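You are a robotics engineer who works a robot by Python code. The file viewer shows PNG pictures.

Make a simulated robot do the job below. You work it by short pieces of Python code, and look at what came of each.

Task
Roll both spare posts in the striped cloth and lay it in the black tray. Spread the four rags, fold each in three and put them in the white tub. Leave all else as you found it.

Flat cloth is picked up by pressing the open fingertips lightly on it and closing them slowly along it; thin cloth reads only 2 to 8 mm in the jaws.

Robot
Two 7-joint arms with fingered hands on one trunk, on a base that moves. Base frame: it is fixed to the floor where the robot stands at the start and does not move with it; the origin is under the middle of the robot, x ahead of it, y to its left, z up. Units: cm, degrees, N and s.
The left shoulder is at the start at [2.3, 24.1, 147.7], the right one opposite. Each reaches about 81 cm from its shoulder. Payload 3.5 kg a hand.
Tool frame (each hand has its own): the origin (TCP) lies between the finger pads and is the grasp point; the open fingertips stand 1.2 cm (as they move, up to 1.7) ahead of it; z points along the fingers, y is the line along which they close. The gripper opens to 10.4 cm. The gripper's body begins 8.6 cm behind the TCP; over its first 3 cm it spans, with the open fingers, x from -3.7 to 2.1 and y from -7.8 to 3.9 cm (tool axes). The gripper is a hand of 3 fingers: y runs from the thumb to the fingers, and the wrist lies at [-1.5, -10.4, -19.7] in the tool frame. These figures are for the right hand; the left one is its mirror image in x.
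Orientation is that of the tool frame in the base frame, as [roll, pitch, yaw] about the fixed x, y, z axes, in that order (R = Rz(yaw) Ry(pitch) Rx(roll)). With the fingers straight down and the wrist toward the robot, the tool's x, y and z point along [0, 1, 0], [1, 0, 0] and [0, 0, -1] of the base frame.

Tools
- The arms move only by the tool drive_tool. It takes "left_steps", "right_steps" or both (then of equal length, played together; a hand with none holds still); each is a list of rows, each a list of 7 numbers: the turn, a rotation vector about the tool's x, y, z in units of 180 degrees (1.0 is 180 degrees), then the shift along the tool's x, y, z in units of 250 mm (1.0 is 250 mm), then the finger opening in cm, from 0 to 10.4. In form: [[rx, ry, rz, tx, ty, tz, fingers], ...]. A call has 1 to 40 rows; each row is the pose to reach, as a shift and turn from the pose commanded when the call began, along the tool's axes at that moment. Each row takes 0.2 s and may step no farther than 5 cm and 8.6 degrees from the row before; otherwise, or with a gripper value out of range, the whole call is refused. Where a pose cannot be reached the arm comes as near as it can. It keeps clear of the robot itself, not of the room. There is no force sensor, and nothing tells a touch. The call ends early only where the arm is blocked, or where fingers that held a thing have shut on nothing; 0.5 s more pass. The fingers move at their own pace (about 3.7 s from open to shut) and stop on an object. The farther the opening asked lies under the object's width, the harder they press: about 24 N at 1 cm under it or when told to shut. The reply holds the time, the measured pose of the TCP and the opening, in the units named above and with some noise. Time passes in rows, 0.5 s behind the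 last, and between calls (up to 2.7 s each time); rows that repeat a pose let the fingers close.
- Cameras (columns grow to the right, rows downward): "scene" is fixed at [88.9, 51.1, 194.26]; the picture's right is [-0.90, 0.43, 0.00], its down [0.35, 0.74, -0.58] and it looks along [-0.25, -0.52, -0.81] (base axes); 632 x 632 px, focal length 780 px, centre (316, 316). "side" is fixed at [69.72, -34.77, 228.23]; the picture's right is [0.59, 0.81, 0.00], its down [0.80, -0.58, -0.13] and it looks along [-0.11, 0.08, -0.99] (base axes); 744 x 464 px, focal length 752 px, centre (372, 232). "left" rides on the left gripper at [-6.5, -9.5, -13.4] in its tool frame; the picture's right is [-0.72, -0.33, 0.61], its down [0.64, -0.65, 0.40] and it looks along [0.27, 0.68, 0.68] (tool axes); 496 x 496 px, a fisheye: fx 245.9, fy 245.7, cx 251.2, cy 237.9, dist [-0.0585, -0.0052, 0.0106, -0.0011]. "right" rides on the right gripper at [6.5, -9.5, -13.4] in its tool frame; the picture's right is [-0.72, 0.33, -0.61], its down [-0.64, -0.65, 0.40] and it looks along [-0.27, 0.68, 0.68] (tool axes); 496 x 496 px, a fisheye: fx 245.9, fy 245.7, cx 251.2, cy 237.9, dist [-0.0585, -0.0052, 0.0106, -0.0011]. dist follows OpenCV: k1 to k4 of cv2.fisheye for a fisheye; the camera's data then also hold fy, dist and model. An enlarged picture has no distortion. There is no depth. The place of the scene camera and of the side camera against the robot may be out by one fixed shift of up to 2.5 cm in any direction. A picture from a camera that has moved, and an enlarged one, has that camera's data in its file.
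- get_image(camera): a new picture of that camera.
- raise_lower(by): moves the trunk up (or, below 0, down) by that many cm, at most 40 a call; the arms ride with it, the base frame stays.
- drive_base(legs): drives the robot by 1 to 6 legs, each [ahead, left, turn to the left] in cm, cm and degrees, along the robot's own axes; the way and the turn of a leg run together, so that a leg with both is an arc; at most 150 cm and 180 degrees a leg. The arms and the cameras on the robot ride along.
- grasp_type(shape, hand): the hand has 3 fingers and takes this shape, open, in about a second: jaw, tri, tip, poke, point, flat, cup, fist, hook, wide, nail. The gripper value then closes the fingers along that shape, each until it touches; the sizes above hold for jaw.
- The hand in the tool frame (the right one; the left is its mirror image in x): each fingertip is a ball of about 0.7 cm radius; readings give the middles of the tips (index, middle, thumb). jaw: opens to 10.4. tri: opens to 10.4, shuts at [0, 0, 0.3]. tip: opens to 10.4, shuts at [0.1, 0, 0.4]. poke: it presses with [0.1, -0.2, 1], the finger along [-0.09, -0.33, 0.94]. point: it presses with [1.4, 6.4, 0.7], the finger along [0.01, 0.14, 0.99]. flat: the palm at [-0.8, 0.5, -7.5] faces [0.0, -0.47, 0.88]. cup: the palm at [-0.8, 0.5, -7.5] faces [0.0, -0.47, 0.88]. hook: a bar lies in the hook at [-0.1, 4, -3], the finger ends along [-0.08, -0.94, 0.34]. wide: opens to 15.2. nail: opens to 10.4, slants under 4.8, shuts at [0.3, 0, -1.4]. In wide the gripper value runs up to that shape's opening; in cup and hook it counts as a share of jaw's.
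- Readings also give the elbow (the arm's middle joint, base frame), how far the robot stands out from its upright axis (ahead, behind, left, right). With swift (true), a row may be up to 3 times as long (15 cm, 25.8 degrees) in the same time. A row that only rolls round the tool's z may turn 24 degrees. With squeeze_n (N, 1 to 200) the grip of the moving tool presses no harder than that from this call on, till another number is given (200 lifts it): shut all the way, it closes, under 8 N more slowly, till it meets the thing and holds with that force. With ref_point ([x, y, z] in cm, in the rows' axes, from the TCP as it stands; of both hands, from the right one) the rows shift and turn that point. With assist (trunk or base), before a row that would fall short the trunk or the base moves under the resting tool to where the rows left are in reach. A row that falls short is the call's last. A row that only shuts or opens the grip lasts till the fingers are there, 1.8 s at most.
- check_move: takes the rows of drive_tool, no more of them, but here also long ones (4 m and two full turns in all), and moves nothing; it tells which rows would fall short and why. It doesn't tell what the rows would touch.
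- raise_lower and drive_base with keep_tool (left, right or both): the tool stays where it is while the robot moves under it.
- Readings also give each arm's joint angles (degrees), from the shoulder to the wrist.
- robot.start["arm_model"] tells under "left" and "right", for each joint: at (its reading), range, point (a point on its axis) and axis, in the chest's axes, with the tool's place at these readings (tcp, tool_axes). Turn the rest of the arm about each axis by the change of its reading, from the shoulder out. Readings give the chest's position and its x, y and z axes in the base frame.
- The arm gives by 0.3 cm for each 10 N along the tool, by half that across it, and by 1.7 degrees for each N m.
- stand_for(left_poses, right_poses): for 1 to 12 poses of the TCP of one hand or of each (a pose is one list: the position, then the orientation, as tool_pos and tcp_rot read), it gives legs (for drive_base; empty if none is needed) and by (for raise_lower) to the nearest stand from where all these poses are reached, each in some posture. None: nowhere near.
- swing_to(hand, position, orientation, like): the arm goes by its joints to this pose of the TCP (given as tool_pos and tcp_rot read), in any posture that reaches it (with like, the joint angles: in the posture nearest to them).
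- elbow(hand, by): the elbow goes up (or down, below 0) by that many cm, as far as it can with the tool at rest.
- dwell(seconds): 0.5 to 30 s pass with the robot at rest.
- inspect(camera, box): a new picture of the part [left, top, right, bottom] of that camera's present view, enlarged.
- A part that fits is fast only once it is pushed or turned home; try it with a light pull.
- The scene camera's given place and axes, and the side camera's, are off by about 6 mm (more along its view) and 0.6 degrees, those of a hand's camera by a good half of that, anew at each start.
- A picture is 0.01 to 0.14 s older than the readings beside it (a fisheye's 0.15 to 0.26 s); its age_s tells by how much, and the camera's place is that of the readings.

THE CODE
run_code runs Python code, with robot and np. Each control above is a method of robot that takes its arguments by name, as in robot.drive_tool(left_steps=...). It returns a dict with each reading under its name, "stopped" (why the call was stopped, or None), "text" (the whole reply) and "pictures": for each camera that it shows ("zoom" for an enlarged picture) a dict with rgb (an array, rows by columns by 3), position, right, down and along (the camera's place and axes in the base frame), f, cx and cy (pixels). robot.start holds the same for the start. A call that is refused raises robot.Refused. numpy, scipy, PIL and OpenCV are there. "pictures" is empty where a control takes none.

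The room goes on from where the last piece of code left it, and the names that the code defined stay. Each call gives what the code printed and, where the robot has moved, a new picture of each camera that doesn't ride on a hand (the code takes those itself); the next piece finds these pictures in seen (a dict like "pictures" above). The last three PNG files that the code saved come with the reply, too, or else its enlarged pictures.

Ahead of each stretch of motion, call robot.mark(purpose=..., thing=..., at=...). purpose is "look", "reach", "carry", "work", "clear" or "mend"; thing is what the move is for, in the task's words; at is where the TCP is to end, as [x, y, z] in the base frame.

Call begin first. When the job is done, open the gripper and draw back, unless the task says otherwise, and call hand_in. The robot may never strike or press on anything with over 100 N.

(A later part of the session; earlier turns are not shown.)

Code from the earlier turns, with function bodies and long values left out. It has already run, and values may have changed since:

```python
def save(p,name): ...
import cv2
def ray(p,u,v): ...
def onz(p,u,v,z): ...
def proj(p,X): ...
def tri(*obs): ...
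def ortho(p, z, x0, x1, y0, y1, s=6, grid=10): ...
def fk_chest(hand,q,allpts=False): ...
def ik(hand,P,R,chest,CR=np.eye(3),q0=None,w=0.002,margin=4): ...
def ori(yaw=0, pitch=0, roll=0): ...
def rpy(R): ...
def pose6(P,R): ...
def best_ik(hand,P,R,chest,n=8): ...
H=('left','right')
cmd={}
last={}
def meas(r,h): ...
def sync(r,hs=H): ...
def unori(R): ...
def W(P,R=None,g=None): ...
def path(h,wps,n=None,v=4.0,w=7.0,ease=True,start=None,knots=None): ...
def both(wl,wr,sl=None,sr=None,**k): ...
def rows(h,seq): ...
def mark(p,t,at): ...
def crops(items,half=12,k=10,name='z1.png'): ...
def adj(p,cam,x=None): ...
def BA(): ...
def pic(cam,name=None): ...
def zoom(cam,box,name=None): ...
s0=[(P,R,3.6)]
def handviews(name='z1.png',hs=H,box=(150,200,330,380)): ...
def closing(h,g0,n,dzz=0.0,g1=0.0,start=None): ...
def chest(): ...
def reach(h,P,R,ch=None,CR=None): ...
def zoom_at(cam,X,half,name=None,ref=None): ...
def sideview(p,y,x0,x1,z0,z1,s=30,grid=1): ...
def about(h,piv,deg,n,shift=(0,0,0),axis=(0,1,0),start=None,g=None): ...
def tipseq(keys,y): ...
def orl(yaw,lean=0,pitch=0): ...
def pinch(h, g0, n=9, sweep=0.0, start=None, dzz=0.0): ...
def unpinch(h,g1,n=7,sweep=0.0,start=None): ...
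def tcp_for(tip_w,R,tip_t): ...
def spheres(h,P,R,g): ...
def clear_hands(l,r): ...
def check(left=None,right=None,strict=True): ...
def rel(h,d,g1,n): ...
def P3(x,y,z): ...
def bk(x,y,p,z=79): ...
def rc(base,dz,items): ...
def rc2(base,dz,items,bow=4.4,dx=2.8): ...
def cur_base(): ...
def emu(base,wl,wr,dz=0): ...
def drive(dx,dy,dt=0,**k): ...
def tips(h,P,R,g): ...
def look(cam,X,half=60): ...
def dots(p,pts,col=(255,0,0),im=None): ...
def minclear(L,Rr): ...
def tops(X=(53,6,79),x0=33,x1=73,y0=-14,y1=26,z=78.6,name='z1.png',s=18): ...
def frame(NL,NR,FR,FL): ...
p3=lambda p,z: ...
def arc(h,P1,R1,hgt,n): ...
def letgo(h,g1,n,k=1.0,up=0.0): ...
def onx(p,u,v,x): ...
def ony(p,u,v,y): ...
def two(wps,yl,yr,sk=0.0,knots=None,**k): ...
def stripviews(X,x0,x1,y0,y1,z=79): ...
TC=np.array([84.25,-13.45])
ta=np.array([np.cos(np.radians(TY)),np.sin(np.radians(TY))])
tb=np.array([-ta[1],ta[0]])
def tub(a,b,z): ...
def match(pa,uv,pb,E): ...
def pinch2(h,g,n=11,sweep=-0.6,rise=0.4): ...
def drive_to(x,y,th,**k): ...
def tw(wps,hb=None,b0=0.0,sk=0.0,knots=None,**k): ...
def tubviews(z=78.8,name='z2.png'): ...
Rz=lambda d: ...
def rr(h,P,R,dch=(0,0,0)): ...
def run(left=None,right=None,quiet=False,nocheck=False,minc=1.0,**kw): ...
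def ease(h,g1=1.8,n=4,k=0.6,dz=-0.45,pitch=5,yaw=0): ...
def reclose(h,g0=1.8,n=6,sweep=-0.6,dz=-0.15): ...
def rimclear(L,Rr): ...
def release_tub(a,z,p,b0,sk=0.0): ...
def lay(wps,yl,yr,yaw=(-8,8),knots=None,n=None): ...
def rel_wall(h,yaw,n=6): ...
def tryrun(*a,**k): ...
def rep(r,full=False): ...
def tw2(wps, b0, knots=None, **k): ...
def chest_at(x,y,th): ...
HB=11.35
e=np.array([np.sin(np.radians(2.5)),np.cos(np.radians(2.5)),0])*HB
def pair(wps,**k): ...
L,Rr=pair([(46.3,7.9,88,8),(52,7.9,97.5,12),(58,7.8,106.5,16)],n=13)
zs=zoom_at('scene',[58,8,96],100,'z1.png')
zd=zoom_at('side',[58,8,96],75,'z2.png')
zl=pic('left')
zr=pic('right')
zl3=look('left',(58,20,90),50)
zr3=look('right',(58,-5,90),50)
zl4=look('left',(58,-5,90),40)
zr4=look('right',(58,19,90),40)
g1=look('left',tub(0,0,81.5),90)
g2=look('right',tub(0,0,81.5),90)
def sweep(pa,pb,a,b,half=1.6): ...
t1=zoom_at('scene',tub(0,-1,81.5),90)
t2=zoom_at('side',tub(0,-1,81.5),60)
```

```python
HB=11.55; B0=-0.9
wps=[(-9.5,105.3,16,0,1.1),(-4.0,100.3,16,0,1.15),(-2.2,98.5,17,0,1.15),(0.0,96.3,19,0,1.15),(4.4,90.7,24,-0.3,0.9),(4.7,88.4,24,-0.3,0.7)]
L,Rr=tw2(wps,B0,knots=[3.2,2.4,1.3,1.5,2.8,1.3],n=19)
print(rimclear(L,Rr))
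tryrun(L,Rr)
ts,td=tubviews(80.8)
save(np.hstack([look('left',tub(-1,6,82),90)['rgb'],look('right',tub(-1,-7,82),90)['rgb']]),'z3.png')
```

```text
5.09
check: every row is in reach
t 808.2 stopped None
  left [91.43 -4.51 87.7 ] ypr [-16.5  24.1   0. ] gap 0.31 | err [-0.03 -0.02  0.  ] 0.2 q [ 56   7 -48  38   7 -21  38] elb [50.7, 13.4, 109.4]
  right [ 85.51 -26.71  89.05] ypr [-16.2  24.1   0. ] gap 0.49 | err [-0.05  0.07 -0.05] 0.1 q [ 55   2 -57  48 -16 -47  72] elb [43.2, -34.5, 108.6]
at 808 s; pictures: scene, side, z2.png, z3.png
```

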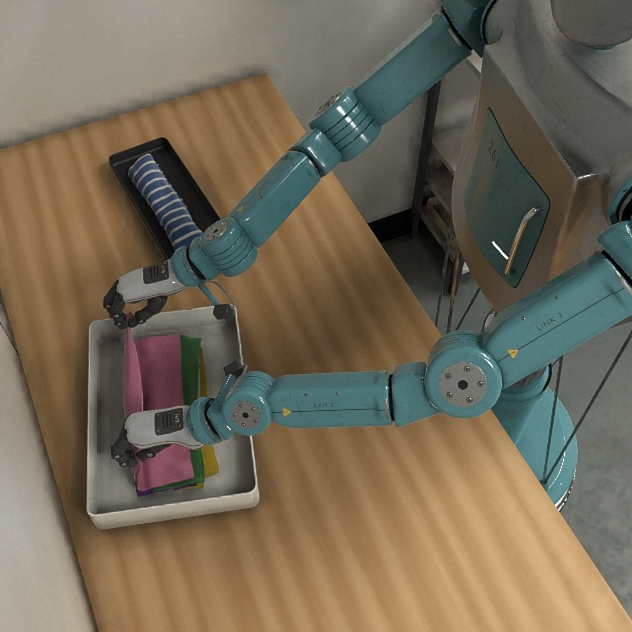

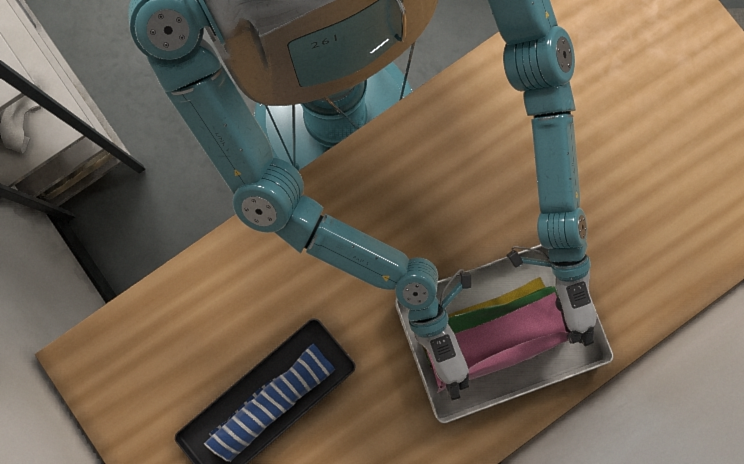

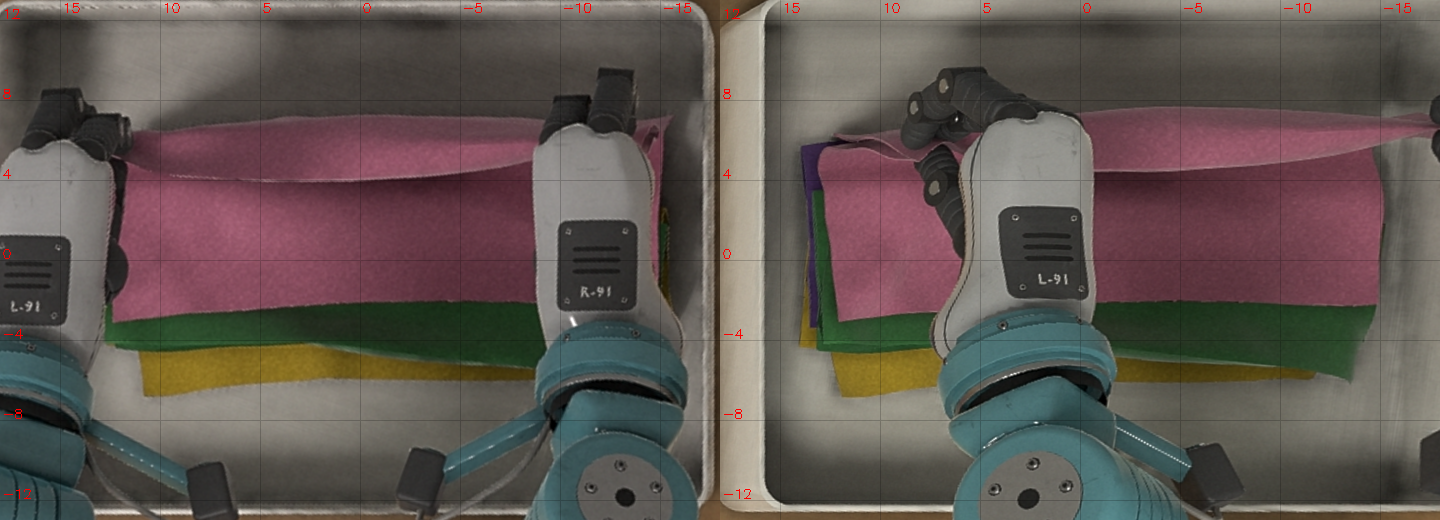

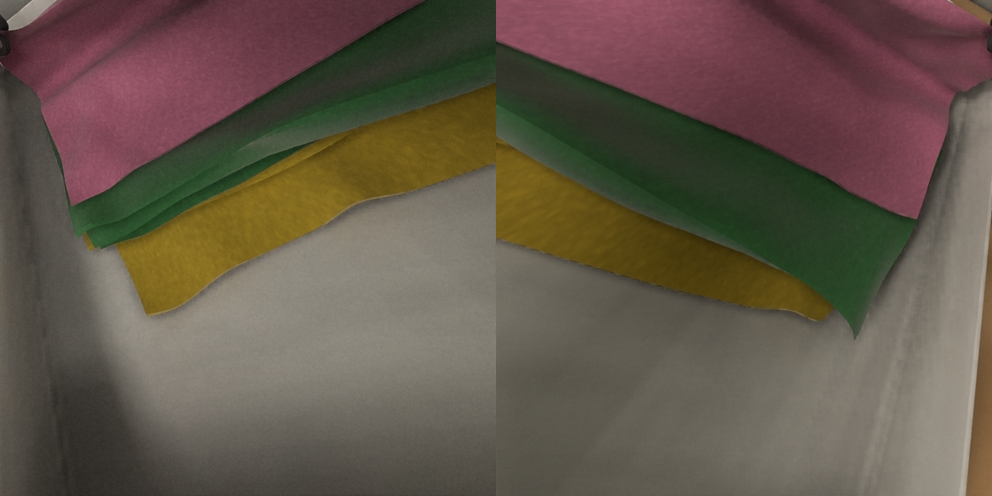

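```python
L,Rr=tw2([(2.5,87.6,23,-0.15,0.55),(0.3,85.7,21,0.0,0.35),(-0.85,83.0,20,0.05,0.0)],B0,knots=[1.4,1.4,1.4],n=9)
print(rimclear(L,Rr))
tryrun(L,Rr)
ts,td=tubviews(81.5)
save(np.hstack([look('left',tub(0,7,82.5),80)['rgb'],look('right',tub(0,-8,82.5),80)['rgb']]),'z3.png')
g1=look('left',cmd['right'][0]+[1,0,-1],36); g2=look('right',cmd['left'][0]+[1,0,-1],36)
save(np.hstack([g1['rgb'],g2['rgb']]),'z1.png')
```

```text
2.84
check: every row is in reach
t 810.5 stopped None
  left [86.45 -2.99 82.94] ypr [-16.3  20.1  -0.1] gap 0.31 | err [-0.02  0.01 -0.06] 0.1 q [ 46  12 -47  51   3 -27  40] elb [47.7, 16.6, 105.6]
  right [ 79.84 -25.13  83.01] ypr [-16.2  19.9  -0.1] gap 0.49 | err [-0.05  0.02  0.01] 0.2 q [ 47   5 -59  56 -17 -51  75] elb [40.1, -35.5, 105.1]
at 811 s; pictures: scene, side, z2.png, z3.png, z1.png
```

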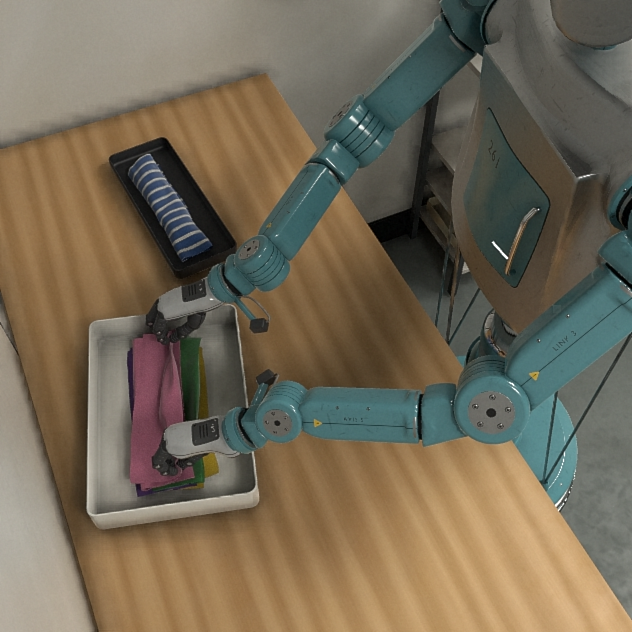

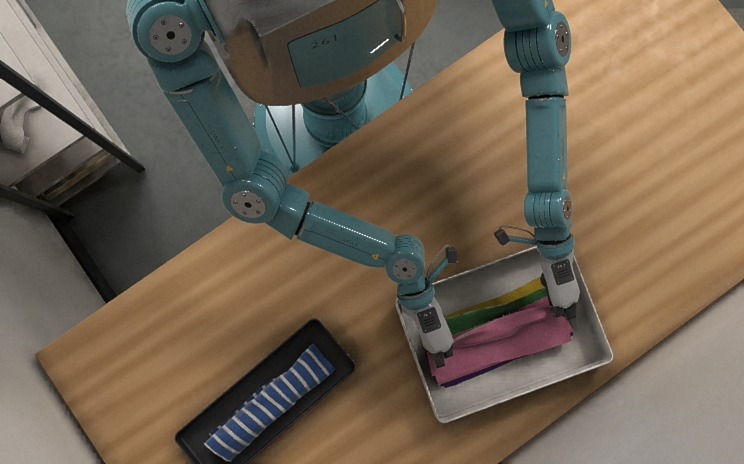

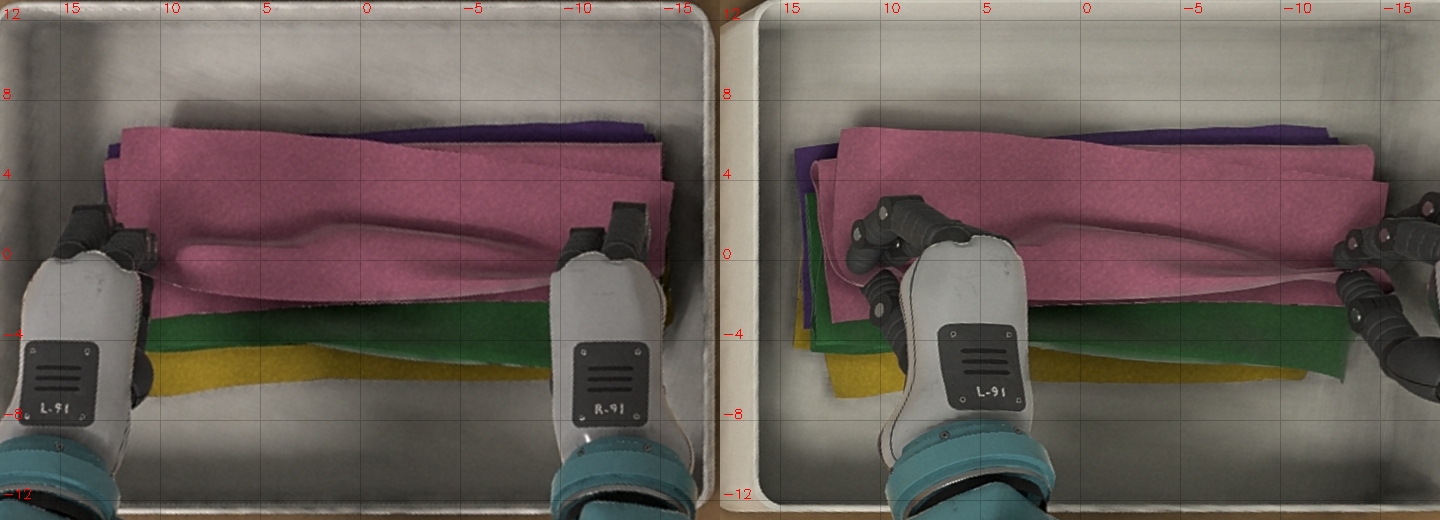

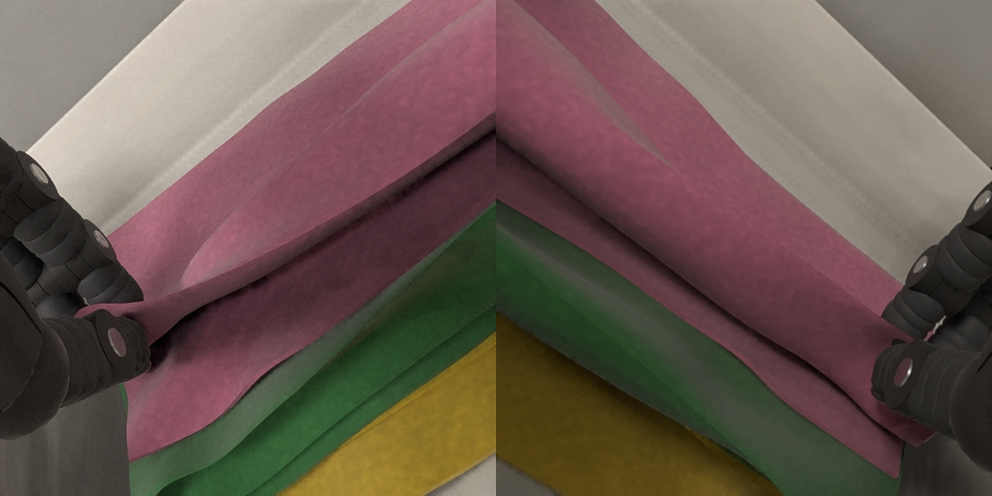

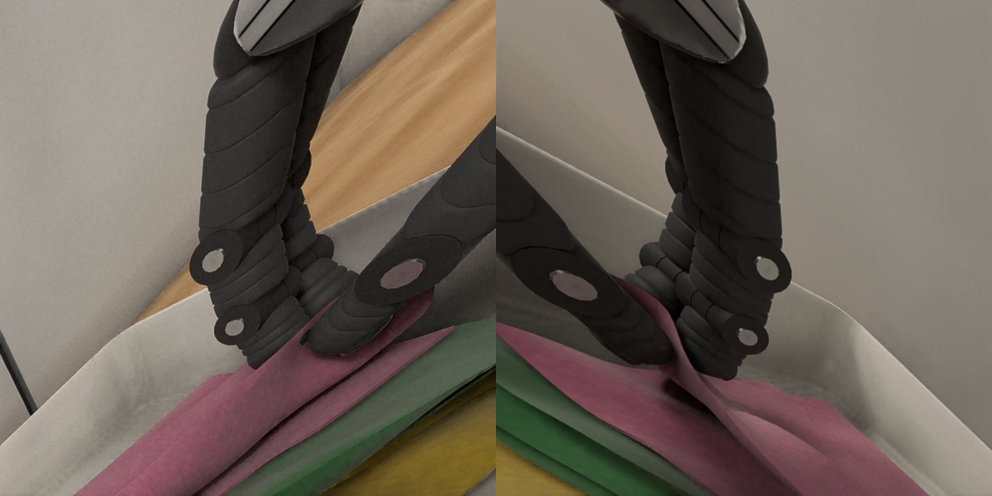

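```python
L0,R0_=tw2([(-1.4,82.9,20,0.0,0.0)],B0,n=2)
L,Rr=release_tub(-1.4,82.9,20,B0)
L=L0+L; Rr=R0_+Rr
print(rimclear(L,Rr))
mark('clear','pink rag',L[-1][0])
tryrun(L,Rr)
ts,td=tubviews(81.5); save(ts,'z1.png')
save(np.hstack([look('left',tub(1,3,81.5),80)['rgb'],look('right',tub(1,-4,81.5),80)['rgb']]),'z3.png')
```

```text
2.82
check: every row is in reach
t 814.5 stopped None
  left [76.27  2.07 94.98] ypr [-11.2  10.1   0.1] gap 3.44 | err [-0.01  0.01 -0.02] 0.2 q [ 43  34 -47 103  18 -71  46] elb [45.8, 27.6, 107.3]
  right [ 66.72 -23.39  95.  ] ypr [-11.2  10.   -0.1] gap 3.49 | err [-0.04 -0.    0.  ] 0.1 q [ 43  21 -56 110   3 -89  60] elb [36.7, -43.5, 104.7]
at 815 s; pictures: scene, side, z2.png, z1.png, z3.png
```

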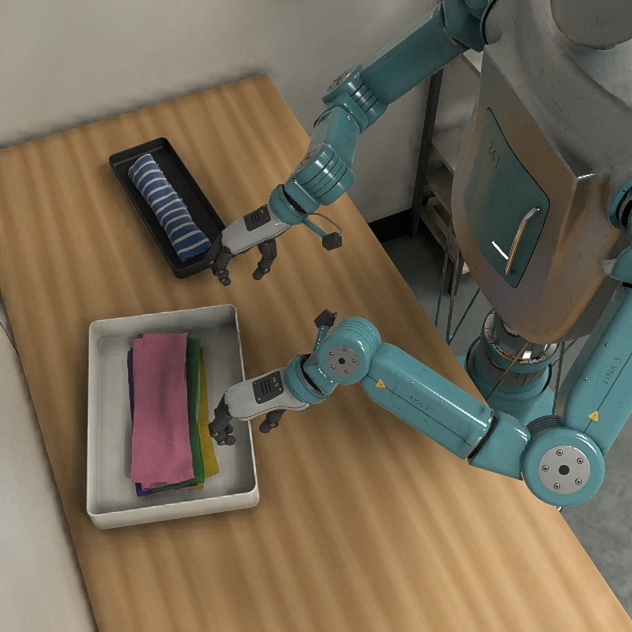

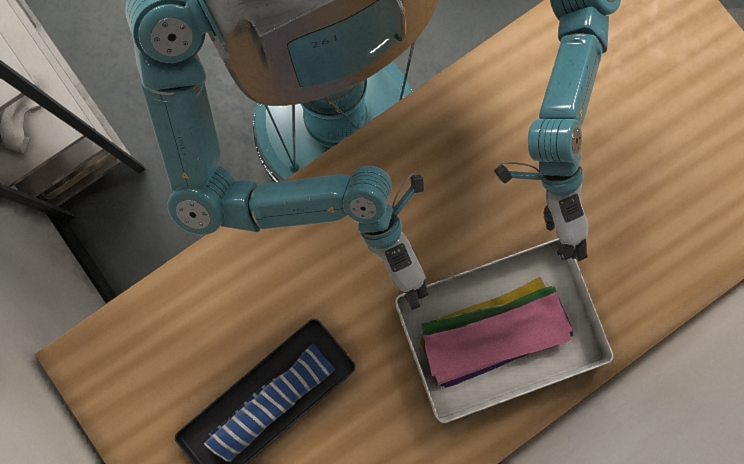

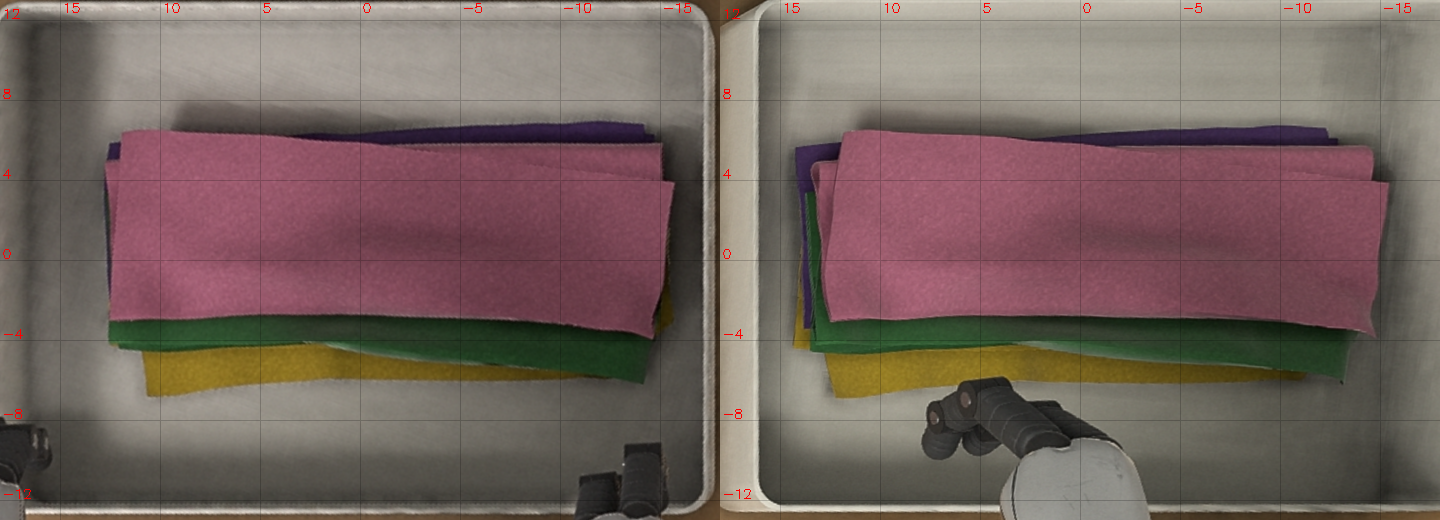

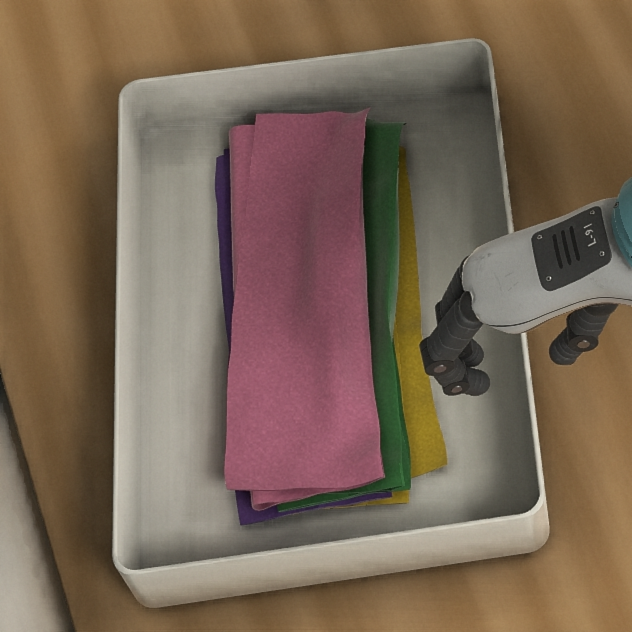

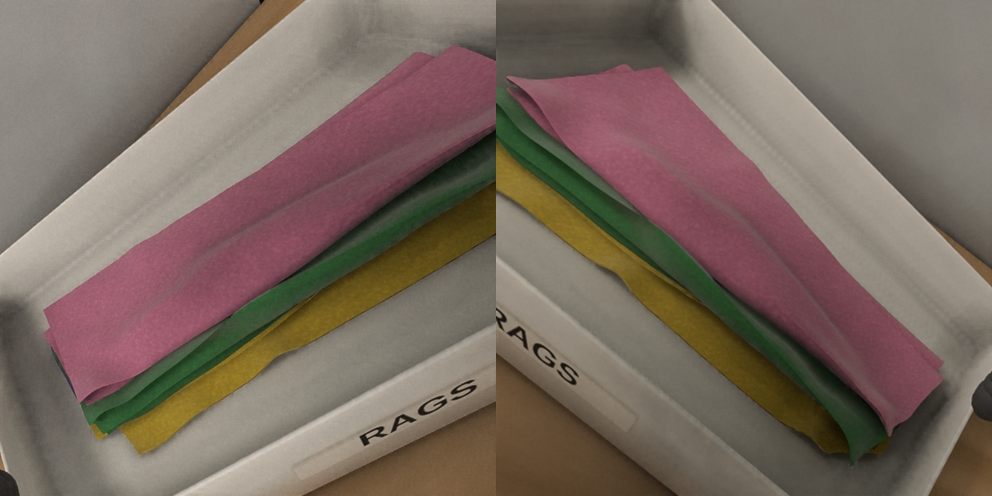

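```python
L,Rr=both([W((60,10,102),ori(-9,12),8.0)],[W((54,-26,102),ori(-8,12),8.0)],n=9)
mark('clear','pink rag',L[-1][0])
tryrun(L,Rr)
t1=zoom_at('scene',[69,-57.9,80],75); t2=zoom_at('side',[69,-57.9,80],75)
save(t1,'z1.png'); save(t2,'z2.png')
s0=robot.start['pictures']
save(np.hstack([s0['scene']['rgb'],pic('scene')['rgb']]),'z3.png')
```

```text
check: left hand would fall short: row 8, 9 (row 8: joint 4 at its end (1 is at the shoulder); short by 0.5 cm and 0.0 degrees; the last pose is in reach with the trunk moved by 5.0 cm; with assist the robot looks for a place from which the rows are in reach) | right hand would fall short: row 9 (row 9: joint 4 at its end (1 is at the shoulder); short by 0.7 cm and 0.0 degrees; the last pose is in reach with the trunk moved by 5.0 cm; with assist the robot looks for a place from which the rows are in reach)
Traceback (most recent call last):
  File "code309", line 3, in <module>
    tryrun(L,Rr)
    ~~~~~~^^^^^^
  File "code262", line 3, in tryrun
    try: run(*a,**k); return True
         ~~~^^^^^^^^
  File "code203", line 8, in run
    if not nocheck: check(left,right)
                    ~~~~~^^^^^^^^^^^^
  File "code66", line 10, in check
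    if strict and 'every row is in reach' not in r['text']: raise RuntimeError('out of reach')
                                                            ^^^^^^^^^^^^^^^^^^^^^^^^^^^^^^^^^^
RuntimeError: out of reach
at 815 s; pictures: scene, side
```

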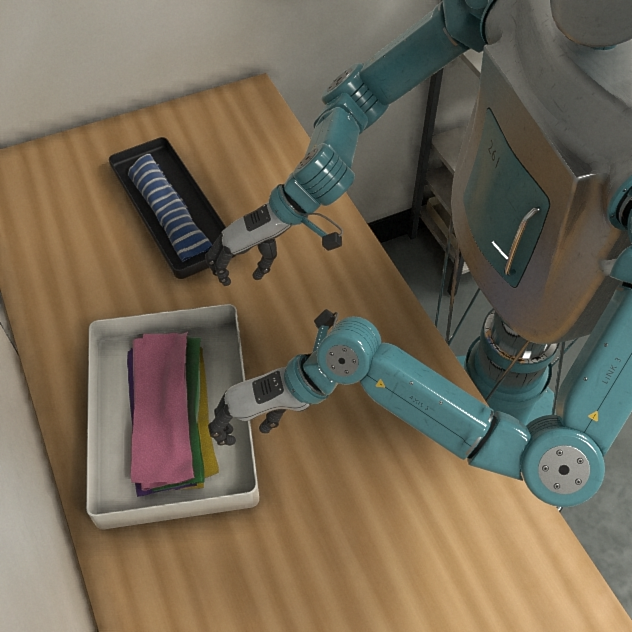

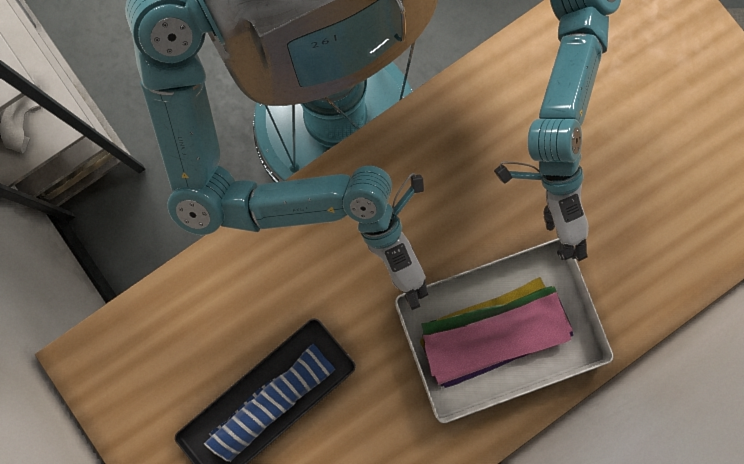

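```python
L,Rr=both([W((64.5,10,99),ori(-9,10),8.0)],[W((58,-26,99),ori(-8,10),8.0)],n=9)
mark('clear','pink rag',L[-1][0])
tryrun(L,Rr)
t1=zoom_at('scene',[69,-57.9,80],75); t2=zoom_at('side',[69,-57.9,80],75)
save(t1,'z1.png'); save(t2,'z2.png')
s0=robot.start['pictures']
save(np.hstack([s0['scene']['rgb'],pic('scene')['rgb']]),'z3.png')
```

```text
check: every row is in reach
t 816.8 stopped None
  left [64.46 10.02 99.01] ypr [-8.9 10.1 -0.1] gap 8.12 | err [-0.04  0.02  0.01] 0.2 q [ 28  56 -38 136  21 -79  58] elb [38.5, 38.0, 110.8]
  right [ 57.99 -25.99  99.03] ypr [-8.  10.1 -0.1] gap 8.13 | err [-0.01  0.01  0.03] 0.1 q [  38   32  -54  134    6 -100   60] elb [32.8, -48.4, 105.0]
at 817 s; pictures: scene, side, z1.png, z2.png, z3.png
```

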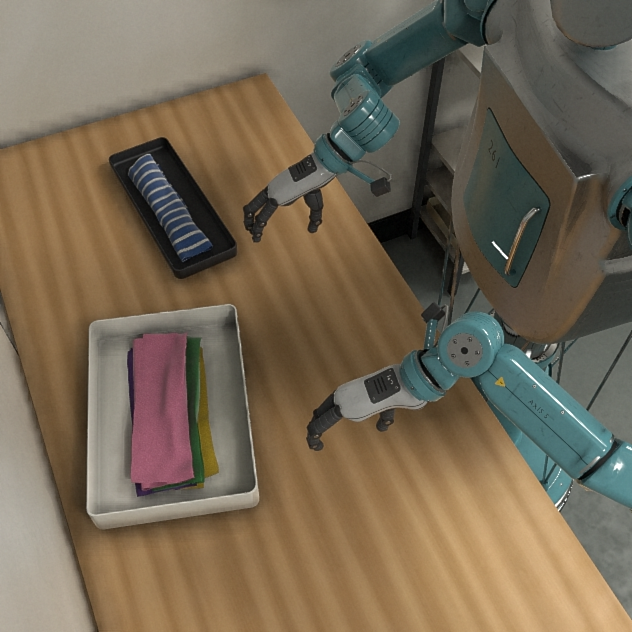

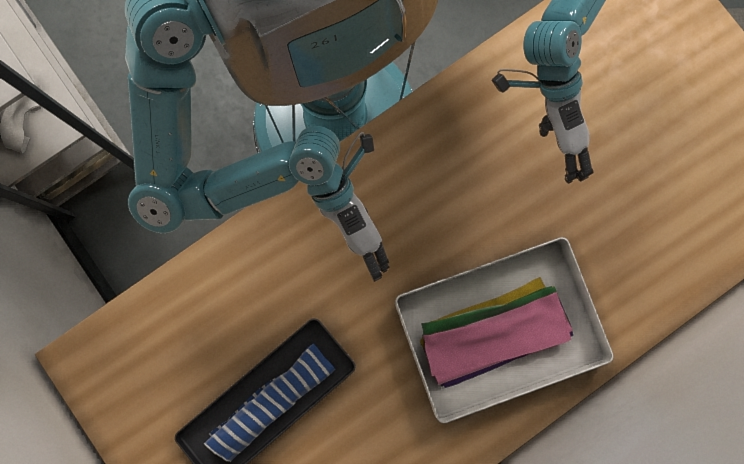

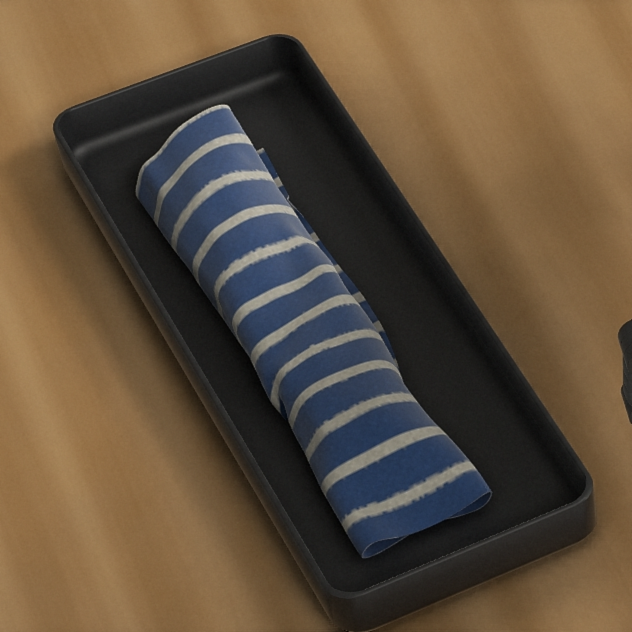

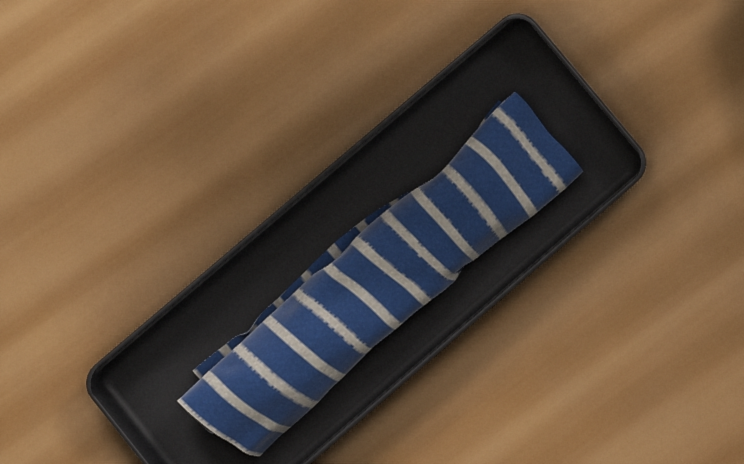

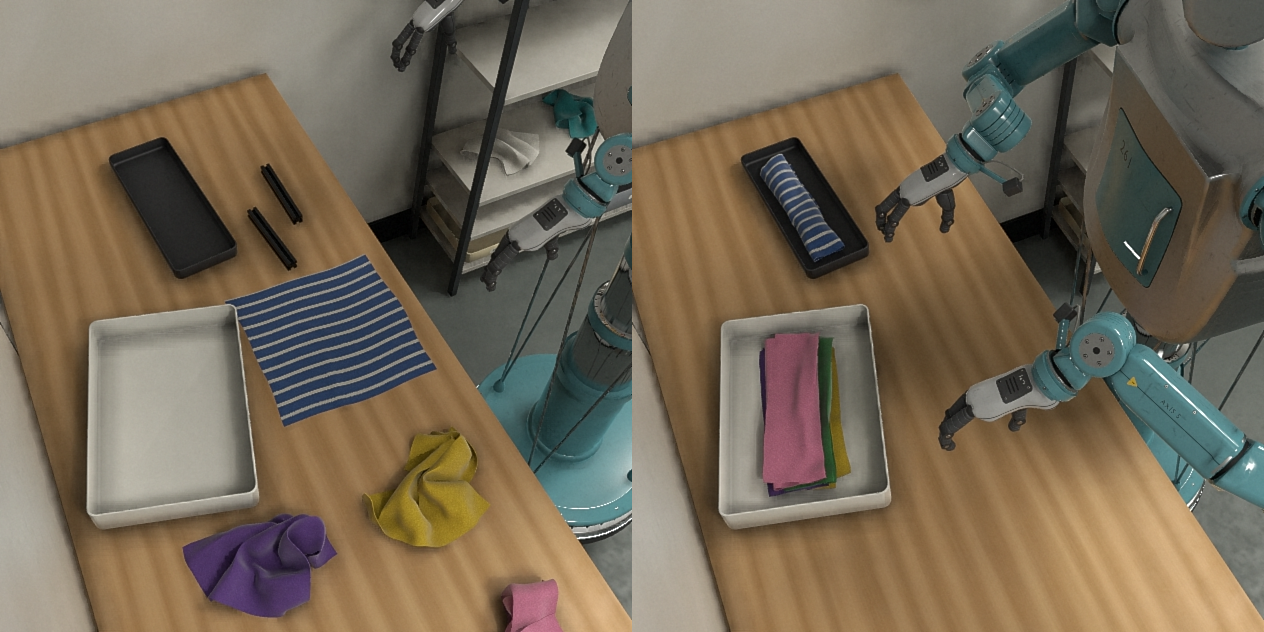

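Request:
hand_in()

```text
Handed in.
```

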